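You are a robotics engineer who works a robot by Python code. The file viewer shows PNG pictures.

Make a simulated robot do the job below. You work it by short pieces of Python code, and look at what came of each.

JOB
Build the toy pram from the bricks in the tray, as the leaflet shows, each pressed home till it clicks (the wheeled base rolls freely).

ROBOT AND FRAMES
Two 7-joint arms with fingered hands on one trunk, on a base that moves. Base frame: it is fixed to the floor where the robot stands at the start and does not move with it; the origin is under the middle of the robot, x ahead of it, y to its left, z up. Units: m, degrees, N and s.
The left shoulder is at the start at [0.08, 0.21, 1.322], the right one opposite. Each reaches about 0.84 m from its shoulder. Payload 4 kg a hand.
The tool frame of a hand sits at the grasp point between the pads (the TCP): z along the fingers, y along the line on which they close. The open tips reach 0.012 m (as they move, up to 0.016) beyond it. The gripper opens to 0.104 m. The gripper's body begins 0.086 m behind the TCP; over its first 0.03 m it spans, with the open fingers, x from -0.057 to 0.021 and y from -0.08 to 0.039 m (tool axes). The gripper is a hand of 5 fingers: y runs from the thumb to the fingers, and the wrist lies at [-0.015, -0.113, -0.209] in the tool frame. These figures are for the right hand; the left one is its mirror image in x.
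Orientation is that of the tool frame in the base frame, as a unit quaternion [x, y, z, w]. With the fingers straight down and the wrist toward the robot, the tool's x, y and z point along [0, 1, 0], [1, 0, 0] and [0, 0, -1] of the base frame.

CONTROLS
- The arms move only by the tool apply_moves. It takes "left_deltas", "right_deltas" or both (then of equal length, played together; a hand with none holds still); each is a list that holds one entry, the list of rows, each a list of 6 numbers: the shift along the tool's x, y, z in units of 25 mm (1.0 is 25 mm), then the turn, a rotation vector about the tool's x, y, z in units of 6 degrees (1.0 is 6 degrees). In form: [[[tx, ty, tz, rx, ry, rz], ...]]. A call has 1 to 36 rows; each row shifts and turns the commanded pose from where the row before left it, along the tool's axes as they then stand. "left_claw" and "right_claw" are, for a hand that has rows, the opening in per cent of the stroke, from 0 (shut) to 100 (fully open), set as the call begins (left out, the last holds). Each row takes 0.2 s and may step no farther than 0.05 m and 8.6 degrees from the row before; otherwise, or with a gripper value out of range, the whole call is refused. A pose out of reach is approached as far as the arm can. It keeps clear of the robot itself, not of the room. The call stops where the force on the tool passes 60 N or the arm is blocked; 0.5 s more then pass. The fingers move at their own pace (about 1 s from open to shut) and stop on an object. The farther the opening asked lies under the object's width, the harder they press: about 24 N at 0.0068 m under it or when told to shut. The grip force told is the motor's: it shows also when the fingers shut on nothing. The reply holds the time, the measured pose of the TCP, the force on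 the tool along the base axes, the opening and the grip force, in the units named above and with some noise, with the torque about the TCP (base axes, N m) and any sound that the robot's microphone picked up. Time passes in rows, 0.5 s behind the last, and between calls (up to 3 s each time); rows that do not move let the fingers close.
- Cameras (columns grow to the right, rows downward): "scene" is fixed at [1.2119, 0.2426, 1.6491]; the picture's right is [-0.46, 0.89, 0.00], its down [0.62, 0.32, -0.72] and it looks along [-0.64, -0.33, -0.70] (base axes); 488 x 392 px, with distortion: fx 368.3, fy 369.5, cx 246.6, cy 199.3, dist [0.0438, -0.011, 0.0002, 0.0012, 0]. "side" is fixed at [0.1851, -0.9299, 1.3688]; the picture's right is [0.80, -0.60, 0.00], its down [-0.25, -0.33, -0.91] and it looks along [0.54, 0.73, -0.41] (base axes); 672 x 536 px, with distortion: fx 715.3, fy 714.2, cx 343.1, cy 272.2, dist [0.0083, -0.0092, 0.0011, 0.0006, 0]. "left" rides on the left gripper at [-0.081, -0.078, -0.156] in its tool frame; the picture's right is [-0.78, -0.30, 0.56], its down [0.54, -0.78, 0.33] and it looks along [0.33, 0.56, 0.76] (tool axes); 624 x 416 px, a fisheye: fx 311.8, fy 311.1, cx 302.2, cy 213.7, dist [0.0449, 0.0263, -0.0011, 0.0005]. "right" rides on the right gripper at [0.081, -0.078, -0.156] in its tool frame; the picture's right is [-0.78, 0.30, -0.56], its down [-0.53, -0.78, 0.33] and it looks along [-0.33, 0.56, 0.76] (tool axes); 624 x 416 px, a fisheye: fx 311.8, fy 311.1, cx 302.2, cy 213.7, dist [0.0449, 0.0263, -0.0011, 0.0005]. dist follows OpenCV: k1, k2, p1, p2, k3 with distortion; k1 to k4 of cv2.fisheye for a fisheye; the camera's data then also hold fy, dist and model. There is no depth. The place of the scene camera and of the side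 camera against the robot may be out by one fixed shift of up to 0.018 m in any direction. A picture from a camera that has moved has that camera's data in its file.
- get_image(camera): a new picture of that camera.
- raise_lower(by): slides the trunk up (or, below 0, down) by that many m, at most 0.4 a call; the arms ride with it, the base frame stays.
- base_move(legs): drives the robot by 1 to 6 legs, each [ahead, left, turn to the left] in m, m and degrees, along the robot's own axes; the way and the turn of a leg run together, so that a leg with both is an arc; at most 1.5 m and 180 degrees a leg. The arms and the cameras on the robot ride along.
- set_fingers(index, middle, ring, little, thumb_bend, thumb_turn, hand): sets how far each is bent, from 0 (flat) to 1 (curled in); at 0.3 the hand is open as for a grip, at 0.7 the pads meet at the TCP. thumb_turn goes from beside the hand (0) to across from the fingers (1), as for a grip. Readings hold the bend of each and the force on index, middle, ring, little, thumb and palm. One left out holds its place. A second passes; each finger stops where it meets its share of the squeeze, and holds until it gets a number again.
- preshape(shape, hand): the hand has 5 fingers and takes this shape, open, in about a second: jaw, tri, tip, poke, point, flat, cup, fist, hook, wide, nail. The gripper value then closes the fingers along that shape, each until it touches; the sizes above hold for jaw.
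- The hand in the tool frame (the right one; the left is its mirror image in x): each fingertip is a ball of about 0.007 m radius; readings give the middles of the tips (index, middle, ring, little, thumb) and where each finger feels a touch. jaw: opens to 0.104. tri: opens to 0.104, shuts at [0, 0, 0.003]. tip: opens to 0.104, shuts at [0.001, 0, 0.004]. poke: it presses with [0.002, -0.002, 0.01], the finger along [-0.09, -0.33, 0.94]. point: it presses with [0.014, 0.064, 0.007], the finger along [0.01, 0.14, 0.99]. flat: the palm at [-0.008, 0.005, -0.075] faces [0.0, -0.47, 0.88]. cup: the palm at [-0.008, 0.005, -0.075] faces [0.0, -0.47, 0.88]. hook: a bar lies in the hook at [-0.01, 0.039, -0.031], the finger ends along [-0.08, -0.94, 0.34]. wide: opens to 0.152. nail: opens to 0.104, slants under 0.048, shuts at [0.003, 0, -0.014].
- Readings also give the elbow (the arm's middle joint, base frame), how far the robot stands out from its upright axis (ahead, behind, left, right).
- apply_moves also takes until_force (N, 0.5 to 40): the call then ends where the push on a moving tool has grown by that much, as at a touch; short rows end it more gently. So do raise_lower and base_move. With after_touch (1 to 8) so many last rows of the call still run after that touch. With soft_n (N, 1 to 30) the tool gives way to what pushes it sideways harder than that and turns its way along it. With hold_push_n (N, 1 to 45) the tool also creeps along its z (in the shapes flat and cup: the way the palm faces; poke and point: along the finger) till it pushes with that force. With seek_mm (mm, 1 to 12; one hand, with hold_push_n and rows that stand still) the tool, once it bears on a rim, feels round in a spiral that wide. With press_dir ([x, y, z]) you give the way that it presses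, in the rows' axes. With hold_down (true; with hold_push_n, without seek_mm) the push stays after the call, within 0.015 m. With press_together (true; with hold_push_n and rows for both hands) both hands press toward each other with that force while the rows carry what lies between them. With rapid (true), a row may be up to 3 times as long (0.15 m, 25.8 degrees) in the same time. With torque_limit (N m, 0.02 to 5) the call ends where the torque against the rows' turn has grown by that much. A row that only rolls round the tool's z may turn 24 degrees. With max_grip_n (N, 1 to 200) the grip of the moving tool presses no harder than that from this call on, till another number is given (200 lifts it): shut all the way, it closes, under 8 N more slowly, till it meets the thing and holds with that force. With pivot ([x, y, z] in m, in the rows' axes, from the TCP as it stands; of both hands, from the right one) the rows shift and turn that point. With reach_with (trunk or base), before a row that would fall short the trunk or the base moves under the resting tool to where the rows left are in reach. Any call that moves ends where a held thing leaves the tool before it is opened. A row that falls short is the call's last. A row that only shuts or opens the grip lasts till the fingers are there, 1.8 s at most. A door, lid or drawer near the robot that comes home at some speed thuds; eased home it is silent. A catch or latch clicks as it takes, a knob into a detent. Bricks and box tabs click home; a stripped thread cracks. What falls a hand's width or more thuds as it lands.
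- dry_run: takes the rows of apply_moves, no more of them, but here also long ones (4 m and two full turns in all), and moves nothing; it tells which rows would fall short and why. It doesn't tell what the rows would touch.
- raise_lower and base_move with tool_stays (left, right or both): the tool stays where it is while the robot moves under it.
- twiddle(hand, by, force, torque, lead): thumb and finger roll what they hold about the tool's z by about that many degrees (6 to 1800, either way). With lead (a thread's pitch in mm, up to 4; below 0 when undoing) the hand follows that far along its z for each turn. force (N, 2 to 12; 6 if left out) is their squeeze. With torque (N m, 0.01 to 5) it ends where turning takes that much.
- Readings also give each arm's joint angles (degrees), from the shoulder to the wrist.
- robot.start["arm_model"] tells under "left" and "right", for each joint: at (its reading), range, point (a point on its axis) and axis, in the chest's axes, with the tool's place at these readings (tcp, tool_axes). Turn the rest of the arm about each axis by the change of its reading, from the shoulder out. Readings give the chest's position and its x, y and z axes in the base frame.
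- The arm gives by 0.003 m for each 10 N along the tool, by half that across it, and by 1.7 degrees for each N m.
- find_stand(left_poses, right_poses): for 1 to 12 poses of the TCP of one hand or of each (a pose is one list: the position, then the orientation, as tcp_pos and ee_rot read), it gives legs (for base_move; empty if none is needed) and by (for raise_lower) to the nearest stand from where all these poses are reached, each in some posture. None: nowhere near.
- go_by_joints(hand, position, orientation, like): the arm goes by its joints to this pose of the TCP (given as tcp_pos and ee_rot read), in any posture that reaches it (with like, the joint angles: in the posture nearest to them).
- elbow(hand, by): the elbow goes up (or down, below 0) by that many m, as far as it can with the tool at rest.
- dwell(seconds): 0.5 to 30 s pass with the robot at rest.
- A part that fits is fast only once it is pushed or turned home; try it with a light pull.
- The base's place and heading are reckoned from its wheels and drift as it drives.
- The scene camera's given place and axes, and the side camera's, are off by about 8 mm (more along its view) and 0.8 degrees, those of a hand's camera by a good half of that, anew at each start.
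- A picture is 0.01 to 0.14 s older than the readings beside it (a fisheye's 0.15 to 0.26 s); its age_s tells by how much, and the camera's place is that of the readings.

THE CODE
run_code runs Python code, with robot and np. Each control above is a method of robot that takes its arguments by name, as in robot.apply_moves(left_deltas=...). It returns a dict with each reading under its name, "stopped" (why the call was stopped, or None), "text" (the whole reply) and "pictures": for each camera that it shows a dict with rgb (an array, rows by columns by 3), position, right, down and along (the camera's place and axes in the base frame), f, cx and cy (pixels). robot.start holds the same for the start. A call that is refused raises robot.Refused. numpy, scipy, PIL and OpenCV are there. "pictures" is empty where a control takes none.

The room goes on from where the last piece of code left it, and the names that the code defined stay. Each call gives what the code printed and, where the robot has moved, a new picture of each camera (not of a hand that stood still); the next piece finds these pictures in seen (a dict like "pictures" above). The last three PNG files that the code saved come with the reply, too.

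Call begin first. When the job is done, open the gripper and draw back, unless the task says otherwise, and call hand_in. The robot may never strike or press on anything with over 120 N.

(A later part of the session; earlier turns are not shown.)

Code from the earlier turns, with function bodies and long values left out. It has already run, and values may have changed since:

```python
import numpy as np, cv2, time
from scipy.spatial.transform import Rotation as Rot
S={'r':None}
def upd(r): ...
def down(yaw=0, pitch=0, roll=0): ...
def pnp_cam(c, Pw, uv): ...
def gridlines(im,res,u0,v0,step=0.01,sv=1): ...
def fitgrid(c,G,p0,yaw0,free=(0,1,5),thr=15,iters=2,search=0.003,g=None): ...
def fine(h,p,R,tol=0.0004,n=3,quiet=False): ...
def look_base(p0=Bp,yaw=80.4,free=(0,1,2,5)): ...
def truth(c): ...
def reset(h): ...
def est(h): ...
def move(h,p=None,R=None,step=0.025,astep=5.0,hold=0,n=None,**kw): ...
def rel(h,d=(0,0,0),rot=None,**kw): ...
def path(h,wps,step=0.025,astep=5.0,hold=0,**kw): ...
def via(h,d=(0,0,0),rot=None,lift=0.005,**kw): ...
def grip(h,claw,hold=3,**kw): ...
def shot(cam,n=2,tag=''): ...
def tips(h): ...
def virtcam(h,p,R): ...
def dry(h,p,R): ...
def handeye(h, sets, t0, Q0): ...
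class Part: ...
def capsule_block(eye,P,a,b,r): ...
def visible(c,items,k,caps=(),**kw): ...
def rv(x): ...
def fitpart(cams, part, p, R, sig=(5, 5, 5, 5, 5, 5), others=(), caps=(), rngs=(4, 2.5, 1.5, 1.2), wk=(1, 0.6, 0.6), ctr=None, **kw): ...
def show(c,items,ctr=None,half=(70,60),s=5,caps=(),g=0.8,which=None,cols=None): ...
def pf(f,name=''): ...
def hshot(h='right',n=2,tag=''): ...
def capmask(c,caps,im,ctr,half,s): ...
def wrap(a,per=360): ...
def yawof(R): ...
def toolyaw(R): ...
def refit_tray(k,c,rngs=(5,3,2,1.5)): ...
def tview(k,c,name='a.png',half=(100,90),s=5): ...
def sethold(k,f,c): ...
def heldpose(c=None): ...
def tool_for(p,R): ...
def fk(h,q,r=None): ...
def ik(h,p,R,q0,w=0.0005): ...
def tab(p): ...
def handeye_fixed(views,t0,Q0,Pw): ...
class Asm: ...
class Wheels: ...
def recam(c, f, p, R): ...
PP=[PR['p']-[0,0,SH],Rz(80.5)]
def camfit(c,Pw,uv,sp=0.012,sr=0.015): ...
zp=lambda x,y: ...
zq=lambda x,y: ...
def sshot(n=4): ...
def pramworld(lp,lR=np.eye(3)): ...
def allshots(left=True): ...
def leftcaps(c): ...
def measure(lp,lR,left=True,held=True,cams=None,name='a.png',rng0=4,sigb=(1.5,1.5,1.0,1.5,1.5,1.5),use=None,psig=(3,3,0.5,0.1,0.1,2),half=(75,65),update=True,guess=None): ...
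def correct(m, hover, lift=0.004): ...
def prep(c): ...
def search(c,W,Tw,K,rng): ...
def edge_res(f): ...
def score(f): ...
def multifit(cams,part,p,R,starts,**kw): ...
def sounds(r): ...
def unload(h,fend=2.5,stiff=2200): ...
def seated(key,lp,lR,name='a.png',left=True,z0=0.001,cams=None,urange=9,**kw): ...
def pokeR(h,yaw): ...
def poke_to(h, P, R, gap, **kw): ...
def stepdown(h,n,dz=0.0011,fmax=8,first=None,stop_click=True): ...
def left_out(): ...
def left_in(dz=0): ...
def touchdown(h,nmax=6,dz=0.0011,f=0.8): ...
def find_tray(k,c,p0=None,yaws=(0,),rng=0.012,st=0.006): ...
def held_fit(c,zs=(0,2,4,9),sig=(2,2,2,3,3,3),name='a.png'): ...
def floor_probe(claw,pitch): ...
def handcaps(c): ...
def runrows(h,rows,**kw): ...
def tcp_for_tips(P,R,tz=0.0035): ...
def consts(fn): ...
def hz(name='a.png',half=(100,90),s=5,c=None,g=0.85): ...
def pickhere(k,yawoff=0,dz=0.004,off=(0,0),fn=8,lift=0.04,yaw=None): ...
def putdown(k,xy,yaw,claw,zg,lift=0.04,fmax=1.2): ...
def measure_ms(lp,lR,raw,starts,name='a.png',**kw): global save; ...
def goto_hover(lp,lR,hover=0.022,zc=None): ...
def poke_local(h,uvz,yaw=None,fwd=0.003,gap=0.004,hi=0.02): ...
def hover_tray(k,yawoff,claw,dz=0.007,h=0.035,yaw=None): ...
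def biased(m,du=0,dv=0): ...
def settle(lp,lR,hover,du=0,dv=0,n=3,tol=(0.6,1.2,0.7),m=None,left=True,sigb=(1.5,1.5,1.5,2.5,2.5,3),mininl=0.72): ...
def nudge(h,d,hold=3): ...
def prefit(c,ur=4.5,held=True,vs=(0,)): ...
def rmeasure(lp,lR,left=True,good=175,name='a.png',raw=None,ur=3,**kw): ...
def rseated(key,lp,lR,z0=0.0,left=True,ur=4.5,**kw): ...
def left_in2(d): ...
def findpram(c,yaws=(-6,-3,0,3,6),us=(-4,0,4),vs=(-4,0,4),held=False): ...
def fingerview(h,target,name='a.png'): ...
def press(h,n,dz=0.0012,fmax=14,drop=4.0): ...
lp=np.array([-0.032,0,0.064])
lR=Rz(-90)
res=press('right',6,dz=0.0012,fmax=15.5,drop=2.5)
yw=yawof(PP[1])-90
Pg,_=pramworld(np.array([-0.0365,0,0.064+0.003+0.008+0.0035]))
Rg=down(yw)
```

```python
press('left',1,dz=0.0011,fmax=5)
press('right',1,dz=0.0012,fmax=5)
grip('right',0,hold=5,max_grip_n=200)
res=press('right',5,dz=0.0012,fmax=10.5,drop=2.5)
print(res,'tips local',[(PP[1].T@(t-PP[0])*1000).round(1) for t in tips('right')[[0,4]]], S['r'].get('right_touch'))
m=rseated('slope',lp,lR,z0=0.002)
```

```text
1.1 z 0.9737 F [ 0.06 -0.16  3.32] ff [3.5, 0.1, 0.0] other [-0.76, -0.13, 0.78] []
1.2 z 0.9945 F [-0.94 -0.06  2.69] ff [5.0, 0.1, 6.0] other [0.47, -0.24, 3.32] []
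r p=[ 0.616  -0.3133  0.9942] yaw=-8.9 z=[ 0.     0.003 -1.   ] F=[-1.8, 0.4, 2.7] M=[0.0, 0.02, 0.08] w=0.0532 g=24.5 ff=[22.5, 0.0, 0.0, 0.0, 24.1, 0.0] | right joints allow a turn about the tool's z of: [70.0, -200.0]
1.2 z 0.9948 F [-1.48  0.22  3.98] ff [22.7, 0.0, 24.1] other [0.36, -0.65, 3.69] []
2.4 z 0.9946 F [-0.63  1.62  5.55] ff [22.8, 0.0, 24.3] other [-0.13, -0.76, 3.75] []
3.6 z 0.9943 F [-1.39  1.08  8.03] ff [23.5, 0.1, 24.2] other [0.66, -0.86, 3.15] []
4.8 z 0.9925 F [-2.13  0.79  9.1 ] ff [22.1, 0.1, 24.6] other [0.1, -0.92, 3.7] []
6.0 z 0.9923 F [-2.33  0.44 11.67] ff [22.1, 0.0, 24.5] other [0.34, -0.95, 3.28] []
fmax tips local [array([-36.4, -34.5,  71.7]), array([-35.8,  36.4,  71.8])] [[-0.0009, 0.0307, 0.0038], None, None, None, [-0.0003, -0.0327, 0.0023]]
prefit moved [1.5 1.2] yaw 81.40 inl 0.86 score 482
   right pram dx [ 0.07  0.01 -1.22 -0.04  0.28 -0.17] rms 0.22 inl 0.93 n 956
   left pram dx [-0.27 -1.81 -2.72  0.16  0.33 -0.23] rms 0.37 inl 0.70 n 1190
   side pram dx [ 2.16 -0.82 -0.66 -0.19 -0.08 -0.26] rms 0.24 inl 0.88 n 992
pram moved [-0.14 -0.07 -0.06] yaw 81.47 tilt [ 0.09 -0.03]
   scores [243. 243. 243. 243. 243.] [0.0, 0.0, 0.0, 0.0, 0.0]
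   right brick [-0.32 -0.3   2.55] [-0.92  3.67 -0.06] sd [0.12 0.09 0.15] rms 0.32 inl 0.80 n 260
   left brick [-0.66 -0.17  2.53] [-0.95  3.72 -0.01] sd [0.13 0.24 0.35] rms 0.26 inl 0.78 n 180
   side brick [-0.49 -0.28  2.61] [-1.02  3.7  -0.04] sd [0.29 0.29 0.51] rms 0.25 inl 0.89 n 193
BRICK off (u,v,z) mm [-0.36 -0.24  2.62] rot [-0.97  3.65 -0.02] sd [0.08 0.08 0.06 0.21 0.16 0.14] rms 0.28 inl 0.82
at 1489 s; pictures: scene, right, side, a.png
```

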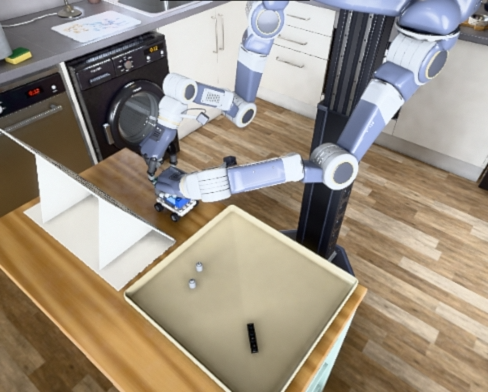

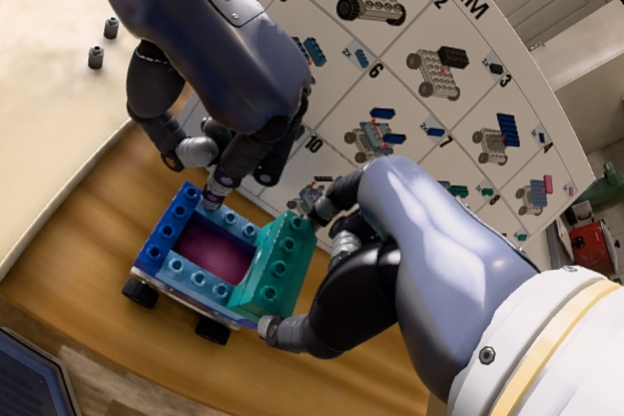

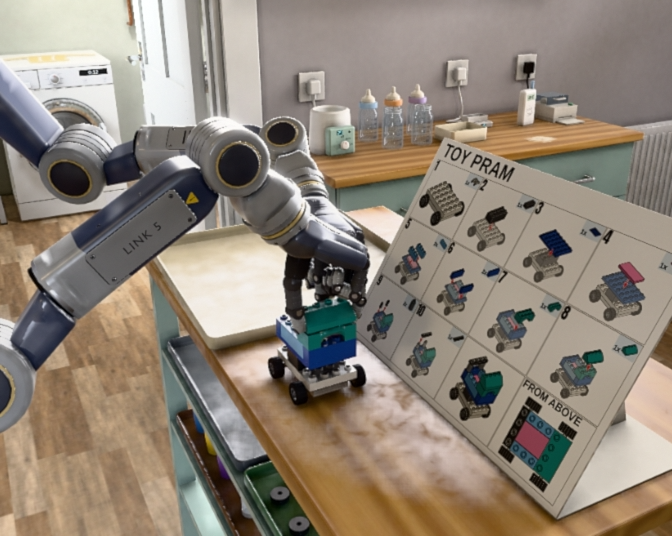

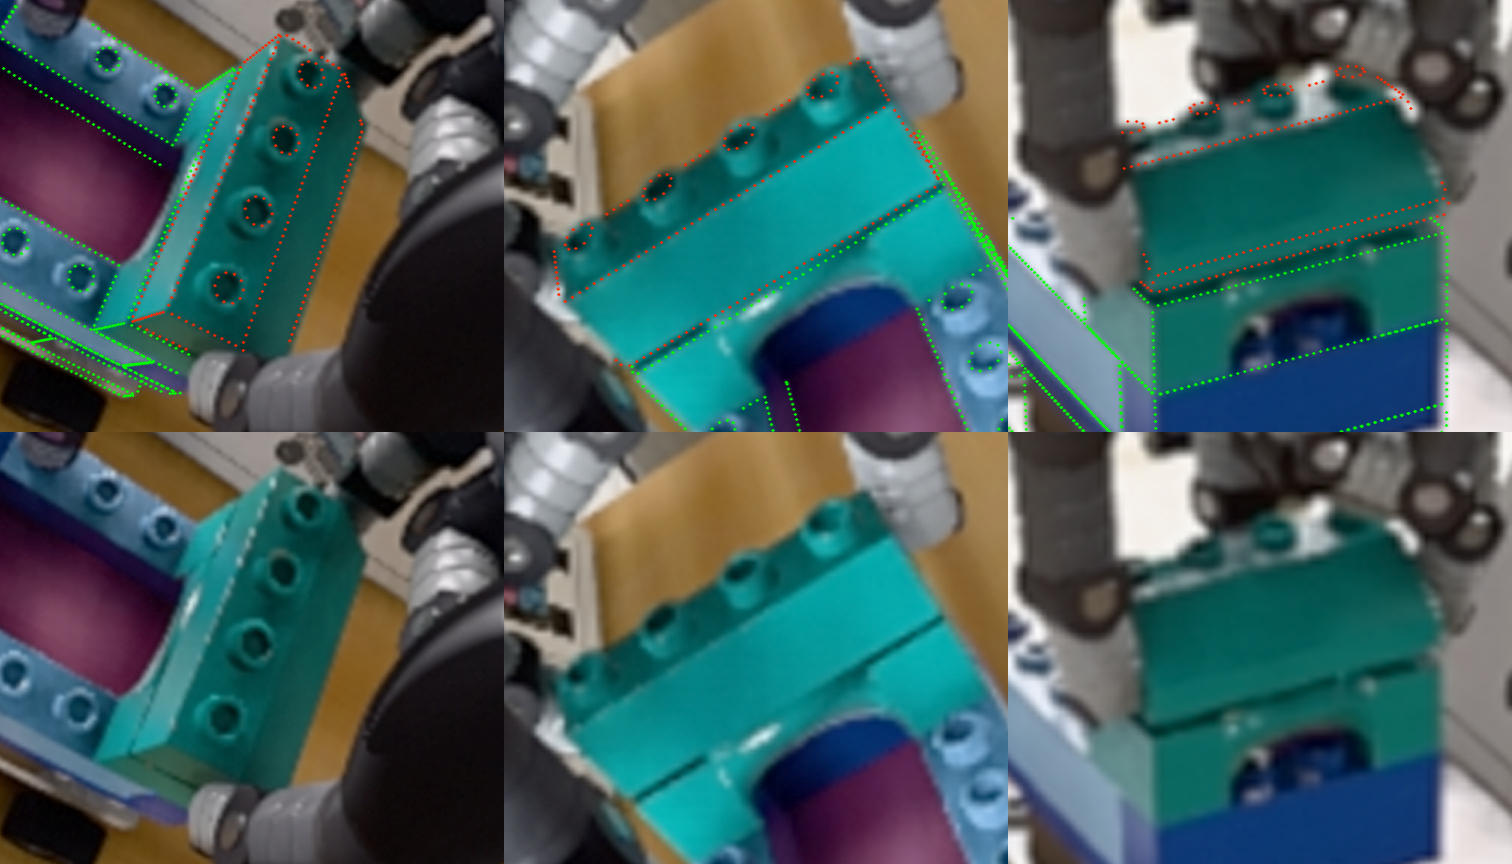

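```python
res=press('right',5,dz=0.0012,fmax=16.0,drop=2.5)
print(res,'tips local',[(PP[1].T@(t-PP[0])*1000).round(1) for t in tips('right')[[0,4]]], S['r'].get('right_touch'))
m=rseated('slope',lp,lR,z0=0.002)
```

```text
1.2 z 0.992 F [-0.76  1.21 12.55] ff [23.5, 0.1, 24.3] other [0.11, -1.33, 3.0] []
2.4 z 0.9914 F [-1.08  1.2  13.45] ff [23.1, 0.0, 24.5] other [0.77, -1.27, 3.12] []
3.6 z 0.9922 F [-2.32  1.08 14.51] ff [22.5, 0.0, 24.5] other [0.22, -0.73, 2.7] []
4.8 z 0.9905 F [-1.23  0.64 15.11] ff [23.3, 0.1, 24.4] other [0.28, -0.7, 3.51] []
6.0 z 0.9919 F [-2.49  1.05 16.87] ff [22.9, 0.0, 24.4] other [0.34, -0.72, 3.07] []
fmax tips local [array([-38.8, -35.5,  71.5]), array([-38.2,  35.4,  71.1])] [[-0.0007, 0.0303, 0.0043], None, None, None, [-0.0008, -0.0334, 0.0028]]
prefit moved [-0.4 -0.6] yaw 81.24 inl 0.83 score 464
   right pram dx [-0.21  0.37  1.51  0.18  0.13  0.04] rms 0.22 inl 0.94 n 950
   left pram dx [-0.43 -0.16 -0.29  0.22  0.2   0.12] rms 0.34 inl 0.72 n 1183
   side pram dx [ 1.13  1.07 -1.07  0.07 -0.18 -0.12] rms 0.23 inl 0.89 n 994
pram moved [-0.09  0.2   0.03] yaw 81.32 tilt [ 0.07 -0.07]
   scores [209. 203. 211. 211. 210.] [0.0, 1.3, 0.0, 0.0, 0.1]
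   right brick [-0.39 -0.27  1.12] [-1.94 -2.12 -0.16] sd [0.12 0.1  0.15] rms 0.26 inl 0.84 n 262
   left brick [-0.76  0.02  1.07] [-1.89 -2.14  0.21] sd [0.14 0.24 0.36] rms 0.25 inl 0.88 n 172
   side brick [-0.82  0.58  1.13] [-1.95 -2.16  0.24] sd [0.29 0.31 0.6 ] rms 0.31 inl 0.81 n 192
BRICK off (u,v,z) mm [-0.41 -0.15  1.17] rot [-1.95 -2.18 -0.03] sd [0.09 0.09 0.07 0.25 0.18 0.15] rms 0.31 inl 0.81
at 1493 s; pictures: scene, right, side, a.png
```

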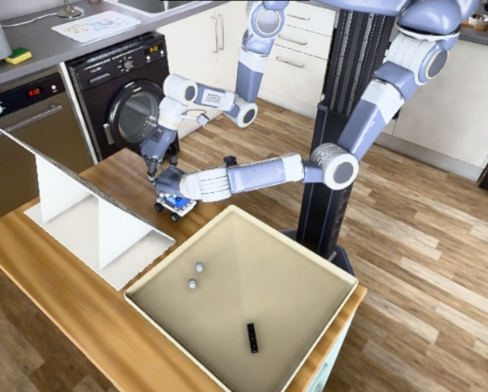

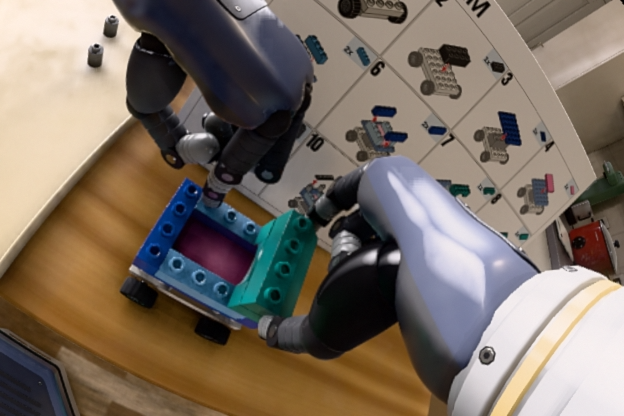

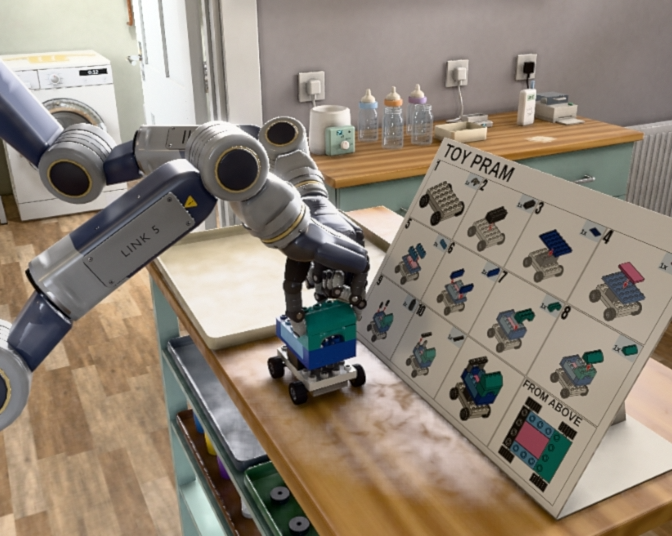

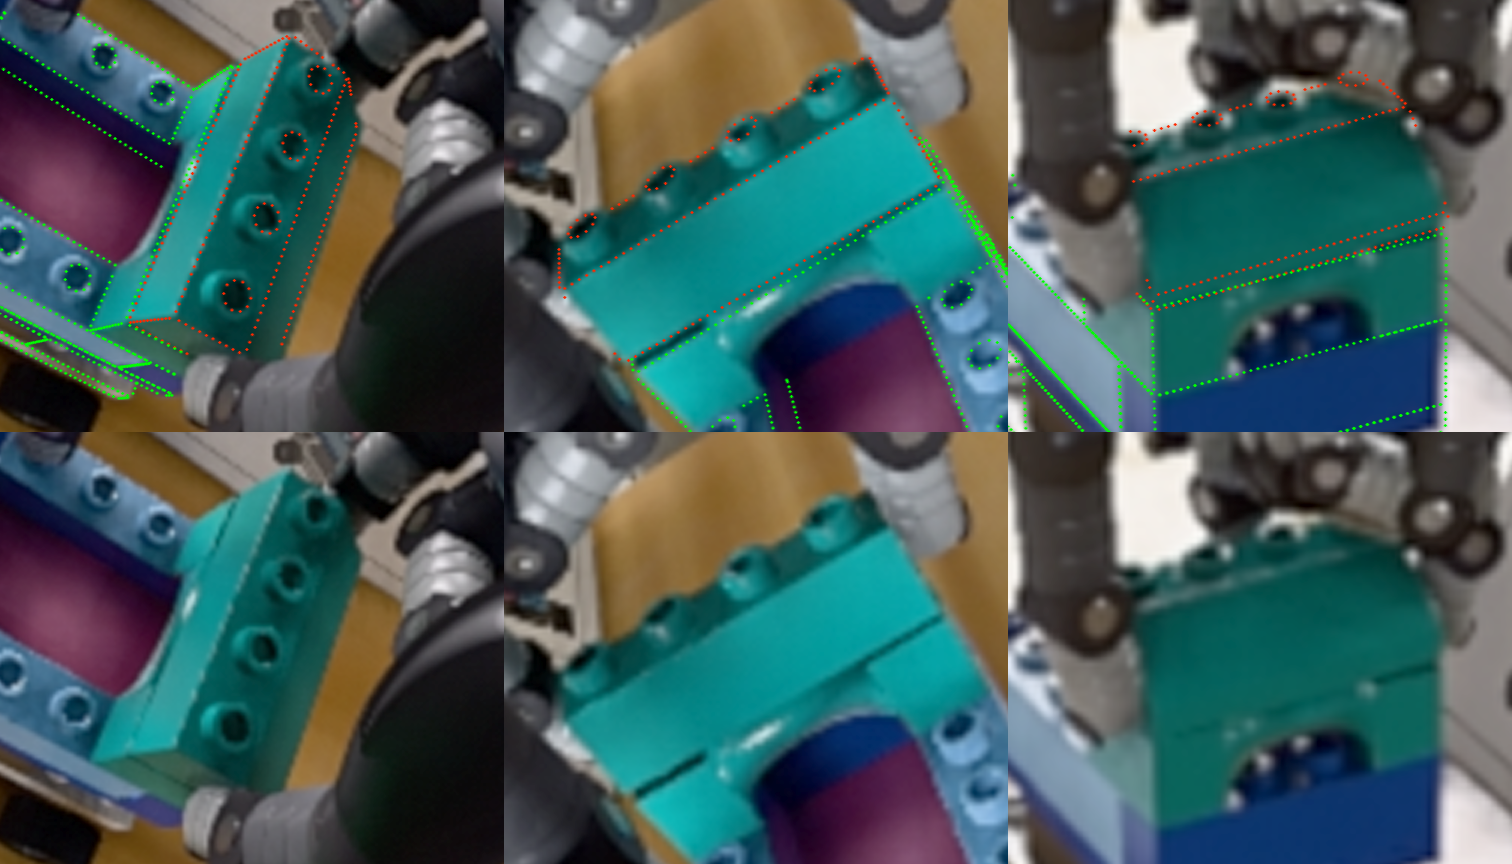

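```python
print(S['r']['right_torque'] if 'right_torque' in S['r'] else [k for k in S['r'] if 'right' in k])
unload('right')
grip('right',76,hold=6,max_grip_n=200)
yw=yawof(PP[1])-90
Pg,_=pramworld(np.array([-0.0255,-0.0005,0.064+0.002+0.010+0.0035])); Rg=down(yw)
move('right',Pg,Rg,step=0.004,hold=3)
print('tips local',[(PP[1].T@(t-PP[0])*1000).round(1) for t in tips('right')[[0,4]]], S['r']['right_finger forces'], S['r']['left_finger forces'])
grip('right',0,hold=7,max_grip_n=6)
print('tips local',[(PP[1].T@(t-PP[0])*1000).round(1) for t in tips('right')[[0,4]]], S['r'].get('right_touch'))
m=rseated('slope',lp,lR,z0=0.001)
```

```text
['right_tcp_pos', 'right_ee_rot', 'right_ft_force', 'right_mean force', 'right_moment', 'right_width', 'right_grasp_force', 'right_shape', 'right_bend', 'right_finger forces', 'right_fingertips', 'right_touch', 'right_joint angles', 'right_elbow']
  unload F 16.76 up 6.1 []
  unload F 7.73 up 2.6 []
  F 2.14
r p=[ 0.6153 -0.3133  0.9906] yaw=-9.2 z=[-0.    -0.003 -1.   ] F=[-0.3, 0.1, -0.3] M=[-0.03, 0.02, -0.04] w=0.0797 g=0.1 ff=[0.0, 0.1, 0.0, 0.0, 0.0, 0.0] | right joints allow a turn about the tool's z of: [80.0, -200.0]
r p=[ 0.6192 -0.3009  0.9949] yaw=-8.7 z=[ 0.  0. -1.] F=[1.0, 0.0, 0.4] M=[0.0, 0.0, -0.01] w=0.0797 g=0.0 ff=[0.0, 0.0, 0.0, 0.0, 0.0, 0.1] | right joints allow a turn about the tool's z of: [70.0, -200.0]
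tips local [array([-25.3, -47.8,  75. ]), array([-24.4,  46.9,  74.8])] [0.0, 0.0, 0.0, 0.0, 0.0, 0.1] [4.0, 0.0, 0.0, 0.1, 0.1, 0.1]
r p=[ 0.6194 -0.3007  0.995 ] yaw=-8.7 z=[ 0.003 -0.    -1.   ] F=[0.7, -0.1, -0.5] M=[-0.02, -0.04, 0.0] w=0.0591 g=5.7 ff=[5.8, 0.1, 0.0, 0.0, 5.5, 0.1] | right joints allow a turn about the tool's z of: [70.0, -200.0]
tips local [array([-24.8, -35.3,  73.6]), array([-24.5,  40.2,  75.7])] [[0.0001, 0.0291, 0.0042], None, None, None, [0.0001, -0.0347, 0.003]]
prefit moved [-0.6  1.9] yaw 81.73 inl 0.79 score 521
   right pram dx [-0.32  0.53  1.08  0.24  0.21  0.04] rms 0.26 inl 0.89 n 1113
   left pram dx [-0.46 -0.8  -0.34  0.19  0.25 -0.27] rms 0.37 inl 0.70 n 1180
   side pram dx [ 2.36 -0.23 -0.78 -0.06 -0.09 -0.17] rms 0.23 inl 0.91 n 995
pram moved [-0.13  0.03  0.07] yaw 81.75 tilt [ 0.08 -0.13]
   scores [232. 235. 235. 235. 235.] [0.2, 0.2, 0.2, 0.1, 0.0]
   right brick [-0.35 -0.18  1.41] [-1.26 -1.27 -0.22] sd [0.13 0.11 0.16] rms 0.25 inl 0.87 n 233
   left brick [-0.58  0.17  1.39] [-1.27 -1.29  0.09] sd [0.11 0.23 0.35] rms 0.21 inl 0.94 n 174
   side brick [-1.04  0.36  1.38] [-1.21 -1.26  0.94] sd [0.24 0.3  0.46] rms 0.30 inl 0.78 n 243
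BRICK off (u,v,z) mm [-0.4   0.06  1.43] rot [-1.23 -1.29 -0.05] sd [0.08 0.09 0.08 0.25 0.17 0.16] rms 0.30 inl 0.84
at 1506 s; pictures: scene, right, side, a.png
```

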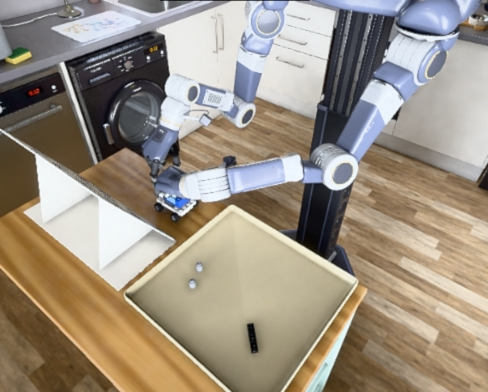

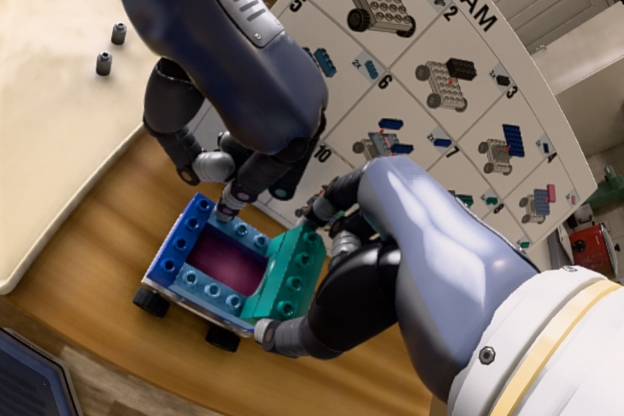

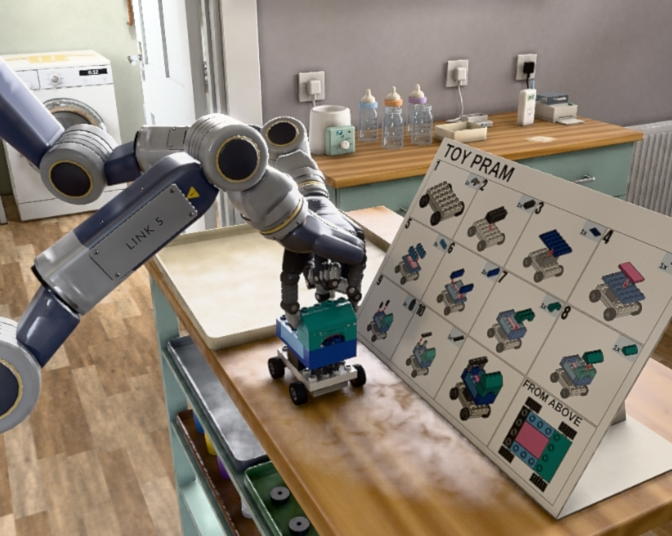

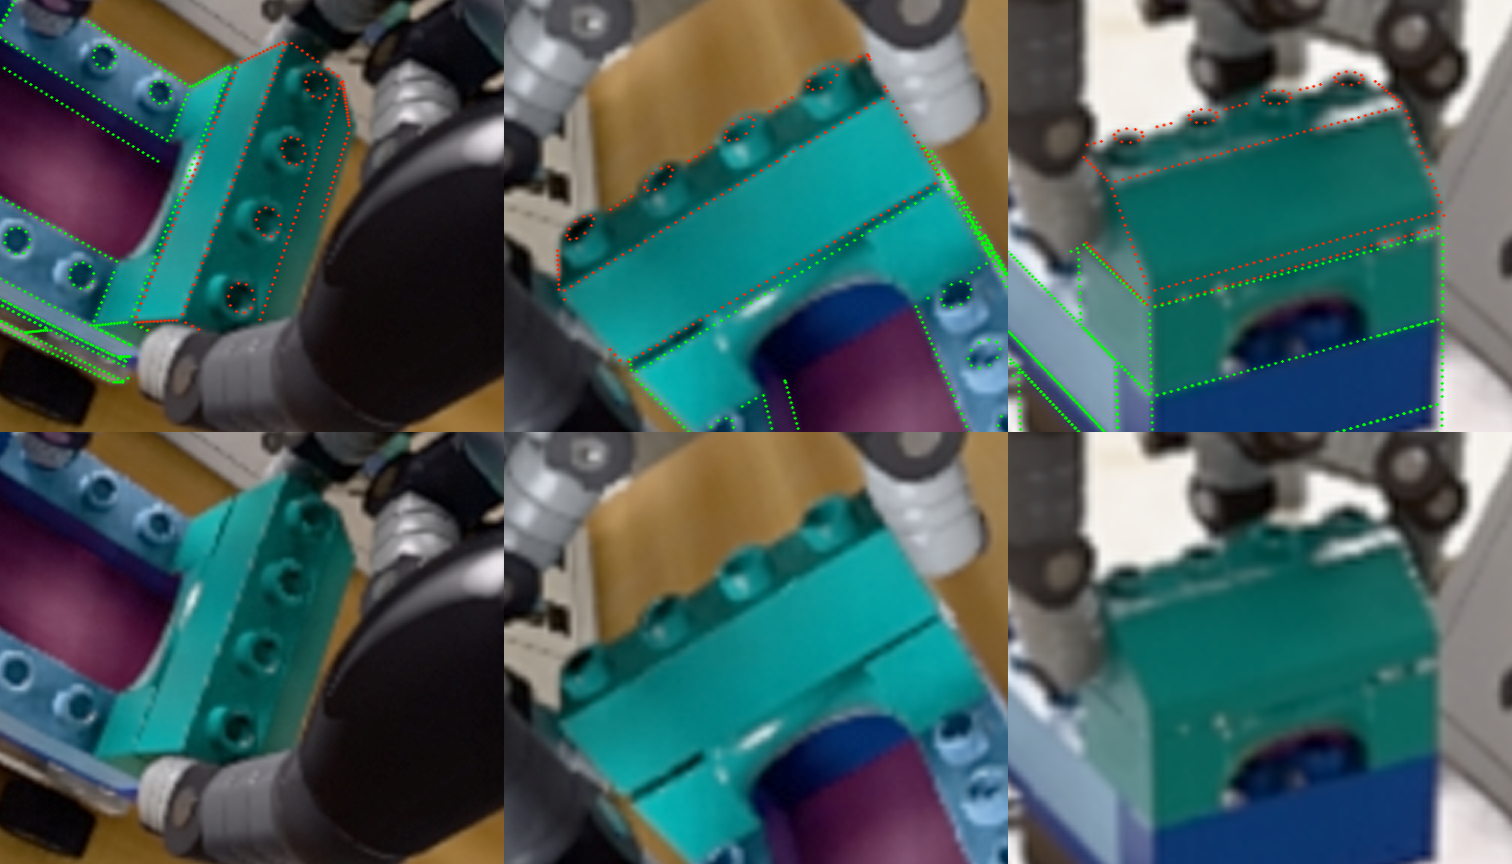

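```python
press('right',1,dz=0.0012,fmax=5)
grip('right',0,hold=5,max_grip_n=200)
p0,R0=est('right')
R1=Rot.from_rotvec(PP[1][:,0]*np.radians(2.0)).as_matrix()@R0
move('right',p0+[0,0,-0.0012],R1,hold=2)
def pressM(h,n,dz=0.0012,fmax=14,drop=2.5):
    pk=0
    for k in range(n):
        res=press(h,1,dz=dz,fmax=fmax)
        F=S['r'][h+'_mean force']; print('      M',S['r'][h+'_moment'])
        if res in('click','fmax'): return res
        if pk-F[2]>drop: return 'drop'
        pk=max(pk,F[2])
    return 'n'
res=pressM('right',9,fmax=16.0)
print(res,'tips local',[(PP[1].T@(t-PP[0])*1000).round(1) for t in tips('right')[[0,4]]], S['r'].get('right_touch'))
m=rseated('slope',lp,lR,z0=0.001)
```

```text
1.2 z 0.9945 F [ 0.86 -0.44  1.08] ff [6.5, 0.1, 5.3] other [-0.21, -0.11, 4.01] []
r p=[ 0.6202 -0.3019  0.9941] yaw=-8.4 z=[-0.003 -0.003 -1.   ] F=[0.0, 0.1, 2.1] M=[-0.02, 0.07, 0.13] w=0.0537 g=23.9 ff=[23.8, 0.0, 0.0, 0.1, 24.1, 0.1] | right joints allow a turn about the tool's z of: [70.0, -200.0]
r p=[ 0.6195 -0.3007  0.9952] yaw=-8.6 z=[-0.029  0.006 -1.   ] F=[1.2, 0.1, 3.2] M=[-0.03, -0.3, 0.1] w=0.0533 g=24.1 ff=[25.1, 0.1, 0.0, 0.0, 24.6, 0.1] | right joints allow a turn about the tool's z of: [70.0, -200.0]
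1.2 z 0.995 F [-0.58  0.6   5.1 ] ff [25.0, 0.0, 25.1] other [0.13, -0.81, 3.99] []
      M [-0.04, -0.22, 0.07]
1.2 z 0.9948 F [-0.1   0.71  6.83] ff [25.2, 0.1, 25.1] other [0.39, -1.06, 3.69] []
      M [-0.03, -0.17, 0.06]
1.2 z 0.9937 F [-0.2   1.05  8.76] ff [25.1, 0.1, 25.4] other [0.47, -0.79, 3.47] []
      M [-0.03, -0.16, 0.01]
1.2 z 0.9935 F [-0.67  0.94 11.1 ] ff [25.1, 0.0, 25.3] other [0.31, -0.92, 3.45] []
      M [-0.01, -0.13, 0.0]
1.2 z 0.9918 F [-0.61  0.79 12.55] ff [24.8, 0.0, 25.4] other [-0.22, -0.68, 3.15] []
      M [0.01, -0.04, -0.04]
1.2 z 0.9916 F [-0.82  1.26 13.4 ] ff [24.0, 0.0, 24.6] other [-0.25, -0.89, 3.45] []
      M [-0.05, -0.08, -0.24]
1.2 z 0.9914 F [-1.08  1.29 14.36] ff [23.7, 0.0, 24.6] other [0.13, -0.79, 3.44] []
      M [0.0, -0.06, -0.22]
1.2 z 0.9911 F [-0.88  1.06 16.04] ff [23.5, 0.0, 24.6] other [0.04, -0.66, 3.4] []
      M [-0.03, 0.01, -0.2]
fmax tips local [array([-23.4, -33.9,  69.5]), array([-25.7,  37.3,  72.1])] [[-0.0002, 0.028, 0.0043], None, None, None, [-0.0009, -0.0349, 0.0013]]
prefit moved [-0.   1.1] yaw 81.81 inl 0.79 score 560
   right pram dx [-0.42  0.16  0.48  0.36  0.11 -0.31] rms 0.23 inl 0.90 n 1108
   left pram dx [0.03 0.65 0.48 0.18 0.15 0.09] rms 0.40 inl 0.59 n 1169
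   side pram dx [ 1.8   0.21 -0.69  0.04 -0.14 -0.45] rms 0.24 inl 0.86 n 1004
pram moved [ 0.15 -0.23 -0.01] yaw 82.18 tilt [ 0.05 -0.09]
   scores [183. 186. 179. 179. 185.] [0.1, 0.0, 0.1, 0.1, 0.2]
   right brick [-0.67 -0.59  0.03] [-0.73  2.04  0.11] sd [0.14 0.12 0.19] rms 0.29 inl 0.84 n 199
   left brick [-0.58  0.2  -0.01] [-0.7   1.98 -0.  ] sd [0.15 0.26 0.4 ] rms 0.35 inl 0.66 n 168
   side brick [-0.23  0.14  0.05] [-0.72  2.1   0.48] sd [0.25 0.3  0.51] rms 0.33 inl 0.80 n 229
BRICK off (u,v,z) mm [-0.56 -0.28  0.07] rot [-0.76  2.03  0.06] sd [0.1  0.12 0.08 0.29 0.2  0.19] rms 0.35 inl 0.72
at 1517 s; pictures: scene, right, side, a.png
```

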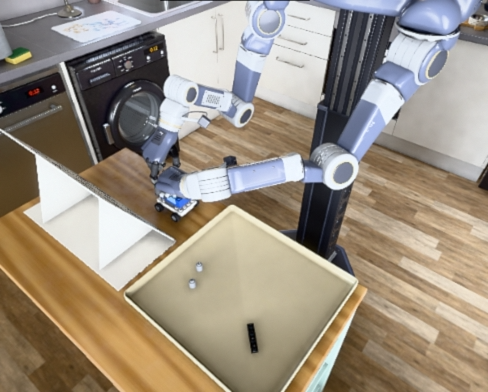

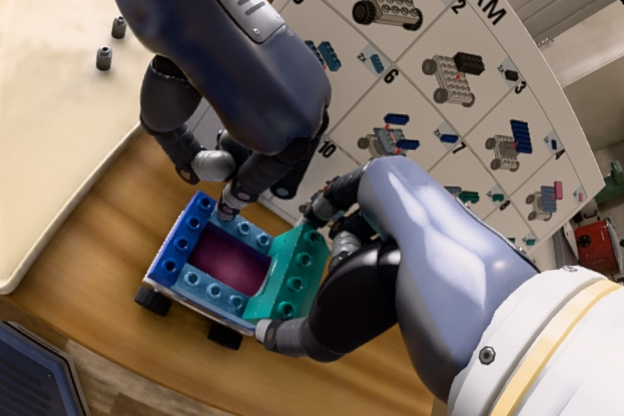

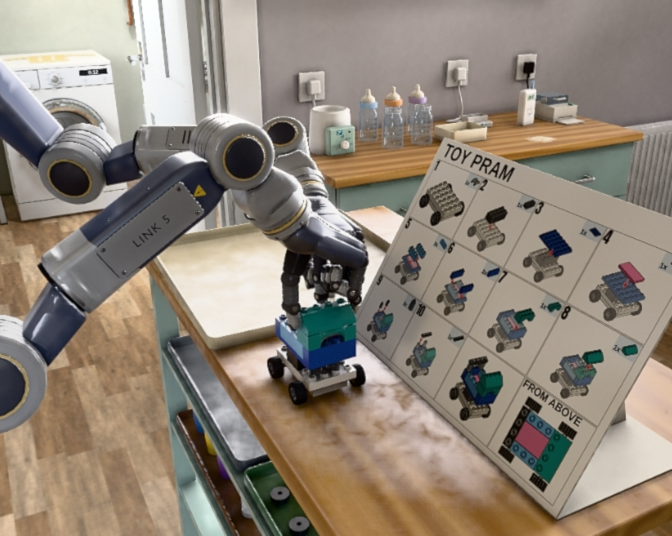

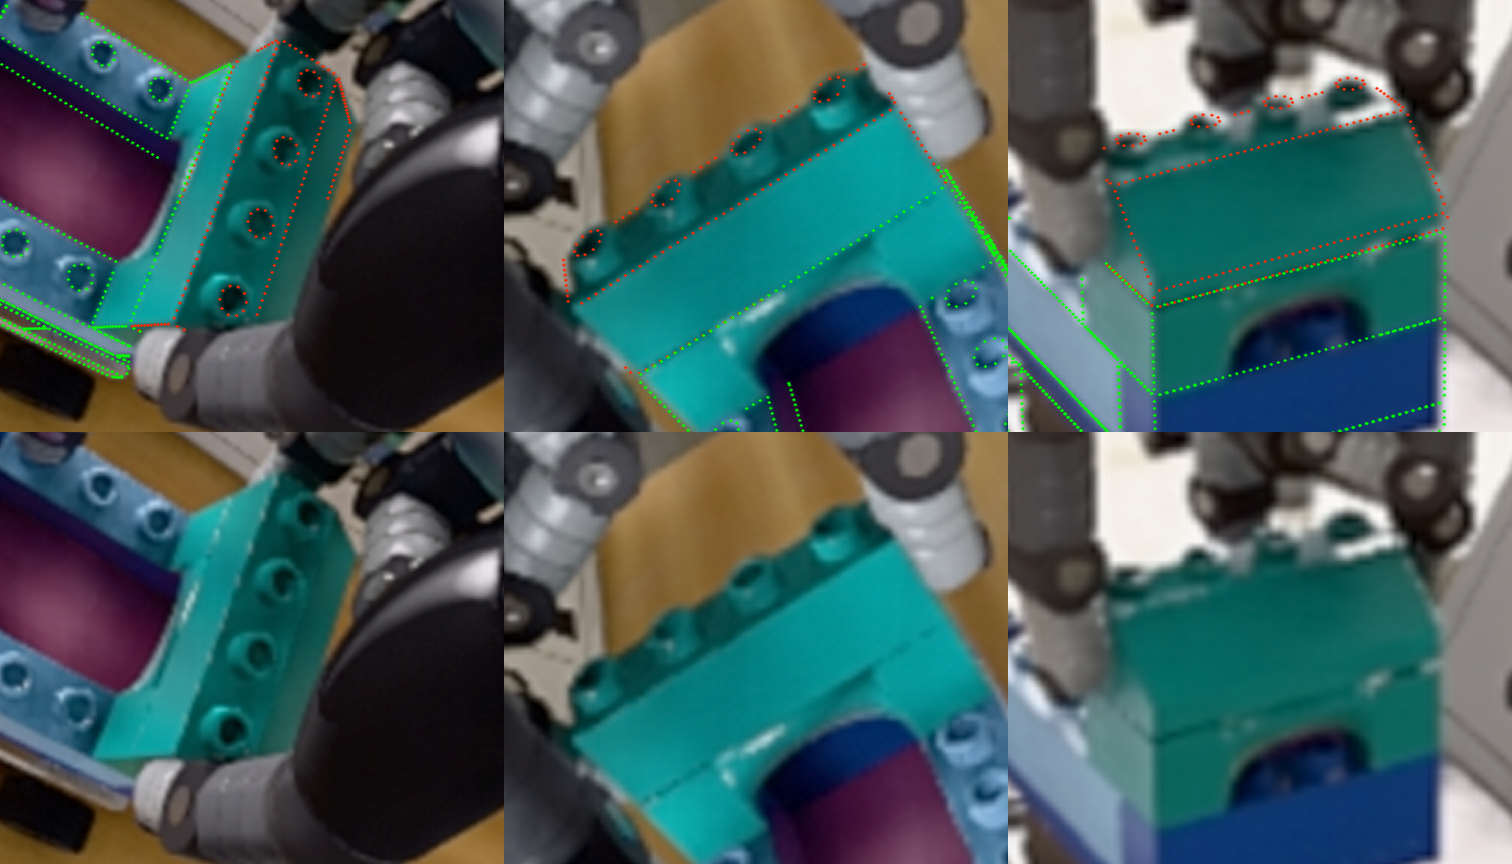

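```python
unload('right')
grip('right',76,hold=6,max_grip_n=200)
c=hshot(); prefit(c,3,held=False)
yw=yawof(PP[1])-90
Pg,_=pramworld(np.array([-0.0355,0.0005,0.064+0.0005+0.009+0.0035])); Rg=down(yw)
move('right',Pg,Rg,step=0.004,hold=3)
print('tips local',[(PP[1].T@(t-PP[0])*1000).round(1) for t in tips('right')[[0,4]]], S['r']['right_finger forces'], S['r']['left_finger forces'])
grip('right',0,hold=7,max_grip_n=6)
print('tips local',[(PP[1].T@(t-PP[0])*1000).round(1) for t in tips('right')[[0,4]]], S['r'].get('right_touch'))
m=rseated('slope',lp,lR,z0=0.0005)
```

```text
unload F 16.26 up 5.9 []
  unload F 6.64 up 2.2 []
  unload F 3.23 up 1.1 []
  F 1.34
r p=[ 0.6193 -0.3012  0.9908] yaw=-9.0 z=[-0.038  0.007 -0.999] F=[-0.6, 0.6, 0.0] M=[-0.06, -0.01, 0.01] w=0.0771 g=0.1 ff=[0.0, 0.0, 0.0, 0.0, 0.0, 0.0] | right joints allow a turn about the tool's z of: [70.0, -200.0]
prefit moved [-2.  0.] yaw 81.34 inl 0.74 score 549
r p=[ 0.6151 -0.3118  0.994 ] yaw=-8.9 z=[-0.    -0.003 -1.   ] F=[0.7, -0.6, -0.1] M=[-0.01, -0.01, 0.03] w=0.0771 g=0.1 ff=[0.0, 0.1, 0.0, 0.0, 0.0, 0.1] | right joints allow a turn about the tool's z of: [70.0, -200.0]
tips local [array([-34.1, -47.2,  73.4]), array([-33.6,  48.3,  74.8])] [0.0, 0.1, 0.0, 0.0, 0.0, 0.1] [4.3, 0.1, 0.0, 0.0, 0.0, 0.0]
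r p=[ 0.615  -0.3115  0.9939] yaw=-8.9 z=[-0.    -0.003 -1.   ] F=[-0.9, 0.4, 0.5] M=[0.0, -0.03, 0.0] w=0.0589 g=5.7 ff=[5.2, 0.0, 0.1, 0.0, 5.8, 0.1] | right joints allow a turn about the tool's z of: [70.0, -200.0]
tips local [array([-33.9, -35.6,  73. ]), array([-33.8,  37.7,  74.3])] [[0.0006, 0.0302, 0.0036], None, None, None, [0.0002, -0.0316, 0.0026]]
prefit moved [0.1 0.4] yaw 81.31 inl 0.90 score 491
   right pram dx [-0.1   0.24  0.62  0.19  0.16 -0.28] rms 0.22 inl 0.92 n 945
   left pram dx [-0.59 -0.84 -1.1   0.19 -0.35  0.54] rms 0.38 inl 0.72 n 1044
   side pram dx [ 1.51  0.67 -0.75  0.02 -0.05 -0.49] rms 0.25 inl 0.84 n 993
pram moved [-0.03  0.13  0.09] yaw 81.66 tilt [ 0.04 -0.04]
   scores [172. 176. 176. 166. 181.] [2.3, 1.5, 1.3, 0.3, 0.0]
   right brick [-1.25 -0.08  1.24] [-0.09  3.83 -0.46] sd [0.15 0.1  0.18] rms 0.33 inl 0.70 n 262
   left brick [-1.63  0.21  1.2 ] [-0.11  3.58 -0.44] sd [0.12 0.25 0.39] rms 0.34 inl 0.80 n 182
   side brick [-2.35  1.37  1.15] [-0.1   3.73  0.54] sd [0.28 0.31 0.55] rms 0.31 inl 0.94 n 203
BRICK off (u,v,z) mm [-1.28  0.2   1.23] rot [-0.09  3.7  -0.46] sd [0.09 0.08 0.08 0.18 0.2  0.17] rms 0.37 inl 0.65
at 1530 s; pictures: scene, right, side, a.png
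```

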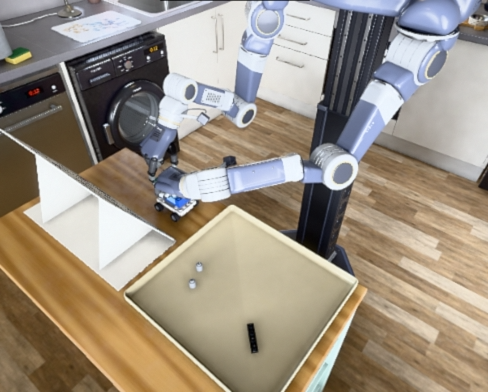

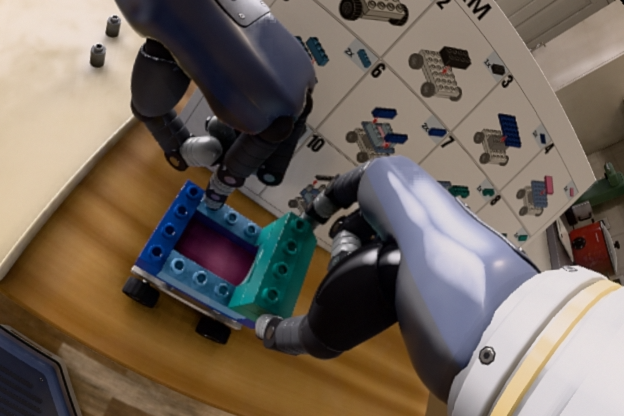

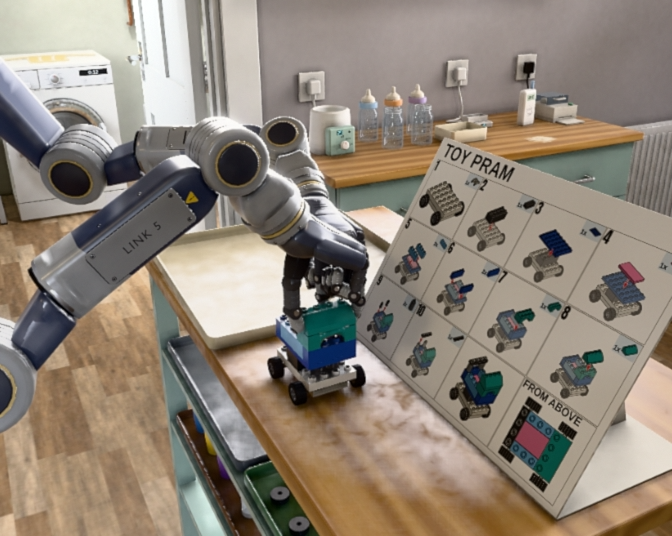

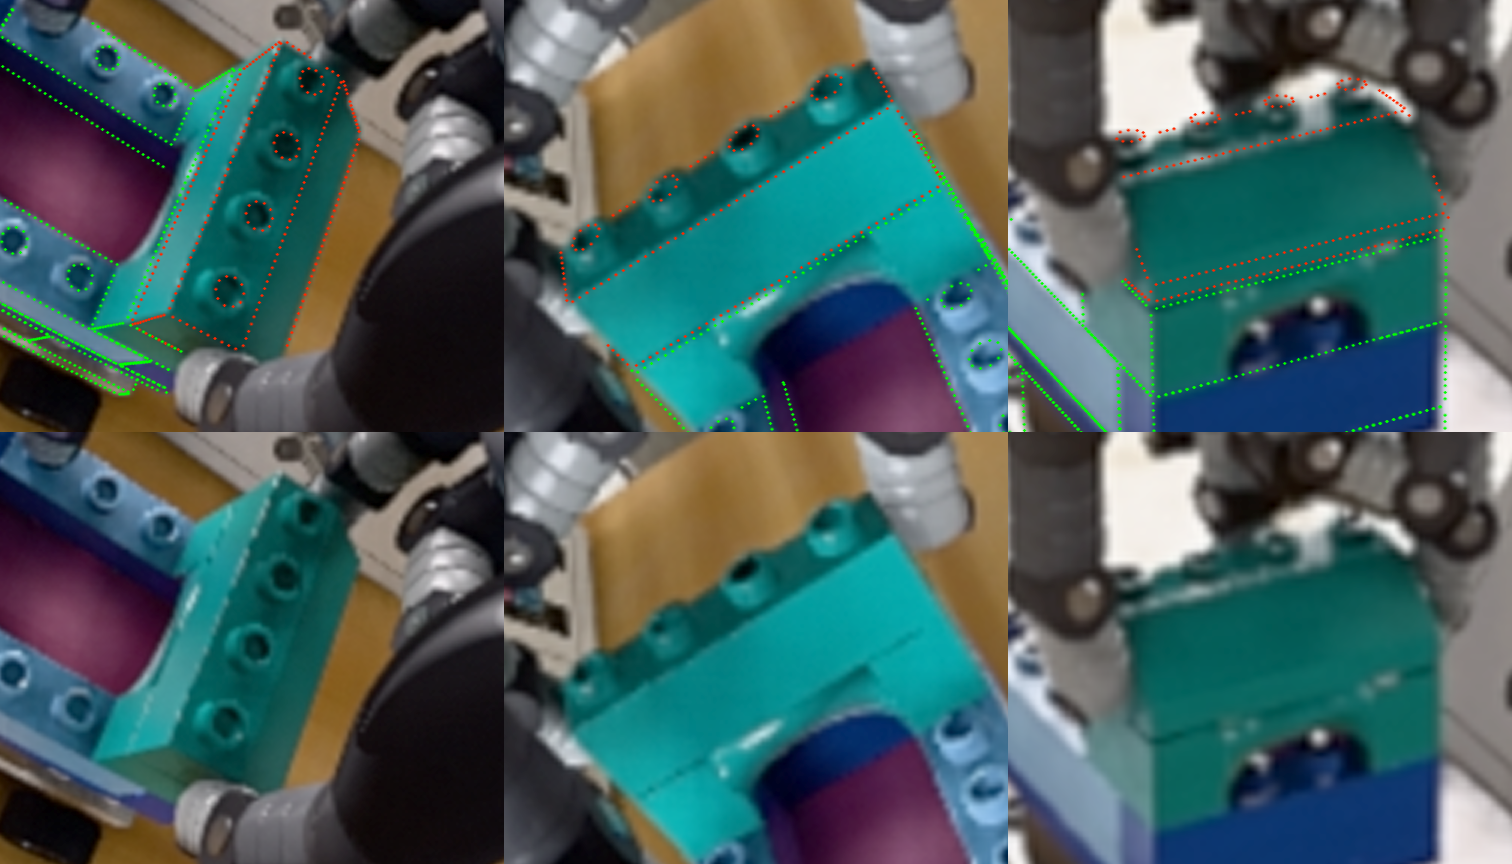

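```python
press('right',1,dz=0.0012,fmax=5)
grip('right',0,hold=5,max_grip_n=200)
p0,R0=est('right')
R1=Rot.from_rotvec(PP[1][:,0]*np.radians(1.5)).as_matrix()@R0
move('right',p0+[0,0,-0.0012],R1,hold=2)
res=pressM('right',10,fmax=17.0)
print(res,'tips local',[(PP[1].T@(t-PP[0])*1000).round(1) for t in tips('right')[[0,4]]], S['r'].get('right_touch'))
m=rseated('slope',lp,lR,z0=0.0)
```

```text
1.2 z 0.9919 F [0.78 0.35 2.56] ff [6.5, 0.0, 5.2] other [-0.59, -1.08, 4.15] []
r p=[ 0.6148 -0.3119  0.9918] yaw=-8.6 z=[-0.003  0.    -1.   ] F=[0.1, 0.4, 2.8] M=[0.02, -0.01, 0.04] w=0.0534 g=24.2 ff=[24.5, 0.1, 0.0, 0.0, 23.4, 0.1] | right joints allow a turn about the tool's z of: [70.0, -200.0]
r p=[ 0.6153 -0.3125  0.9916] yaw=-8.4 z=[-0.021  0.003 -1.   ] F=[-0.2, 0.7, 3.2] M=[-0.04, -0.17, 0.01] w=0.0527 g=24.5 ff=[24.0, 0.1, 0.0, 0.1, 24.6, 0.0] | right joints allow a turn about the tool's z of: [70.0, -200.0]
1.2 z 0.9915 F [1.23 0.72 5.27] ff [24.6, 0.0, 23.9] other [-0.91, -0.95, 3.94] []
      M [-0.02, -0.14, 0.06]
1.2 z 0.9915 F [-0.4   0.9   7.89] ff [24.5, 0.0, 24.8] other [-0.3, -0.82, 3.48] []
      M [0.01, -0.13, 0.03]
1.2 z 0.9913 F [ 0.95  1.09 10.11] ff [25.0, 0.0, 24.5] other [-0.4, -0.87, 3.82] []
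      M [0.0, -0.1, 0.02]
1.2 z 0.991 F [-0.6   0.87 13.74] ff [24.4, 0.0, 25.4] other [0.0, -0.89, 3.74] []
      M [-0.02, -0.09, -0.05]
1.2 z 0.9904 F [ 0.42  1.15 15.4 ] ff [25.0, 0.1, 25.0] other [-0.33, -1.17, 3.66] []
      M [-0.02, -0.01, -0.05]
1.2 z 0.9904 F [-0.02  1.08 15.39] ff [25.0, 0.0, 25.0] other [0.08, -1.1, 3.78] []
      M [0.0, -0.03, -0.01]
1.2 z 0.99 F [-0.08  1.37 17.26] ff [24.9, 0.0, 25.2] other [-0.26, -1.27, 3.26] []
      M [0.01, 0.02, -0.01]
fmax tips local [array([-35.2, -35. ,  71. ]), array([-35.7,  37.4,  71.2])] [[-0.0007, 0.03, 0.0047], None, None, None, [-0.0009, -0.0319, 0.0031]]
prefit moved [0.1 0.7] yaw 81.34 inl 0.88 score 496
   right pram dx [ 0.15  0.18 -0.71  0.19  0.15 -0.15] rms 0.22 inl 0.92 n 941
   left pram dx [-0.76 -0.41 -0.85  0.32  0.21 -0.21] rms 0.34 inl 0.75 n 1203
   side pram dx [ 1.87  0.53 -1.1   0.09 -0.1  -0.35] rms 0.23 inl 0.88 n 987
pram moved [-0.09  0.06  0.  ] yaw 81.50 tilt [ 0.04 -0.06]
   scores [187. 188. 192. 195. 195.] [0.2, 0.1, 0.1, 0.0, 0.2]
   right brick [-1.55 -0.47  0.58] [-0.99  3.08  0.14] sd [0.15 0.1  0.18] rms 0.33 inl 0.71 n 253
   left brick [-1.96 -0.34  0.53] [-1.    2.84  0.23] sd [0.13 0.27 0.41] rms 0.37 inl 0.69 n 164
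   side brick [-1.99 -0.44  0.55] [-1.03  2.93 -0.05] sd [0.25 0.32 0.57] rms 0.27 inl 0.87 n 204
BRICK off (u,v,z) mm [-1.58 -0.36  0.57] rot [-1.03  2.95  0.06] sd [0.09 0.08 0.08 0.18 0.19 0.18] rms 0.34 inl 0.71
at 1539 s; pictures: scene, right, side, a.png
```

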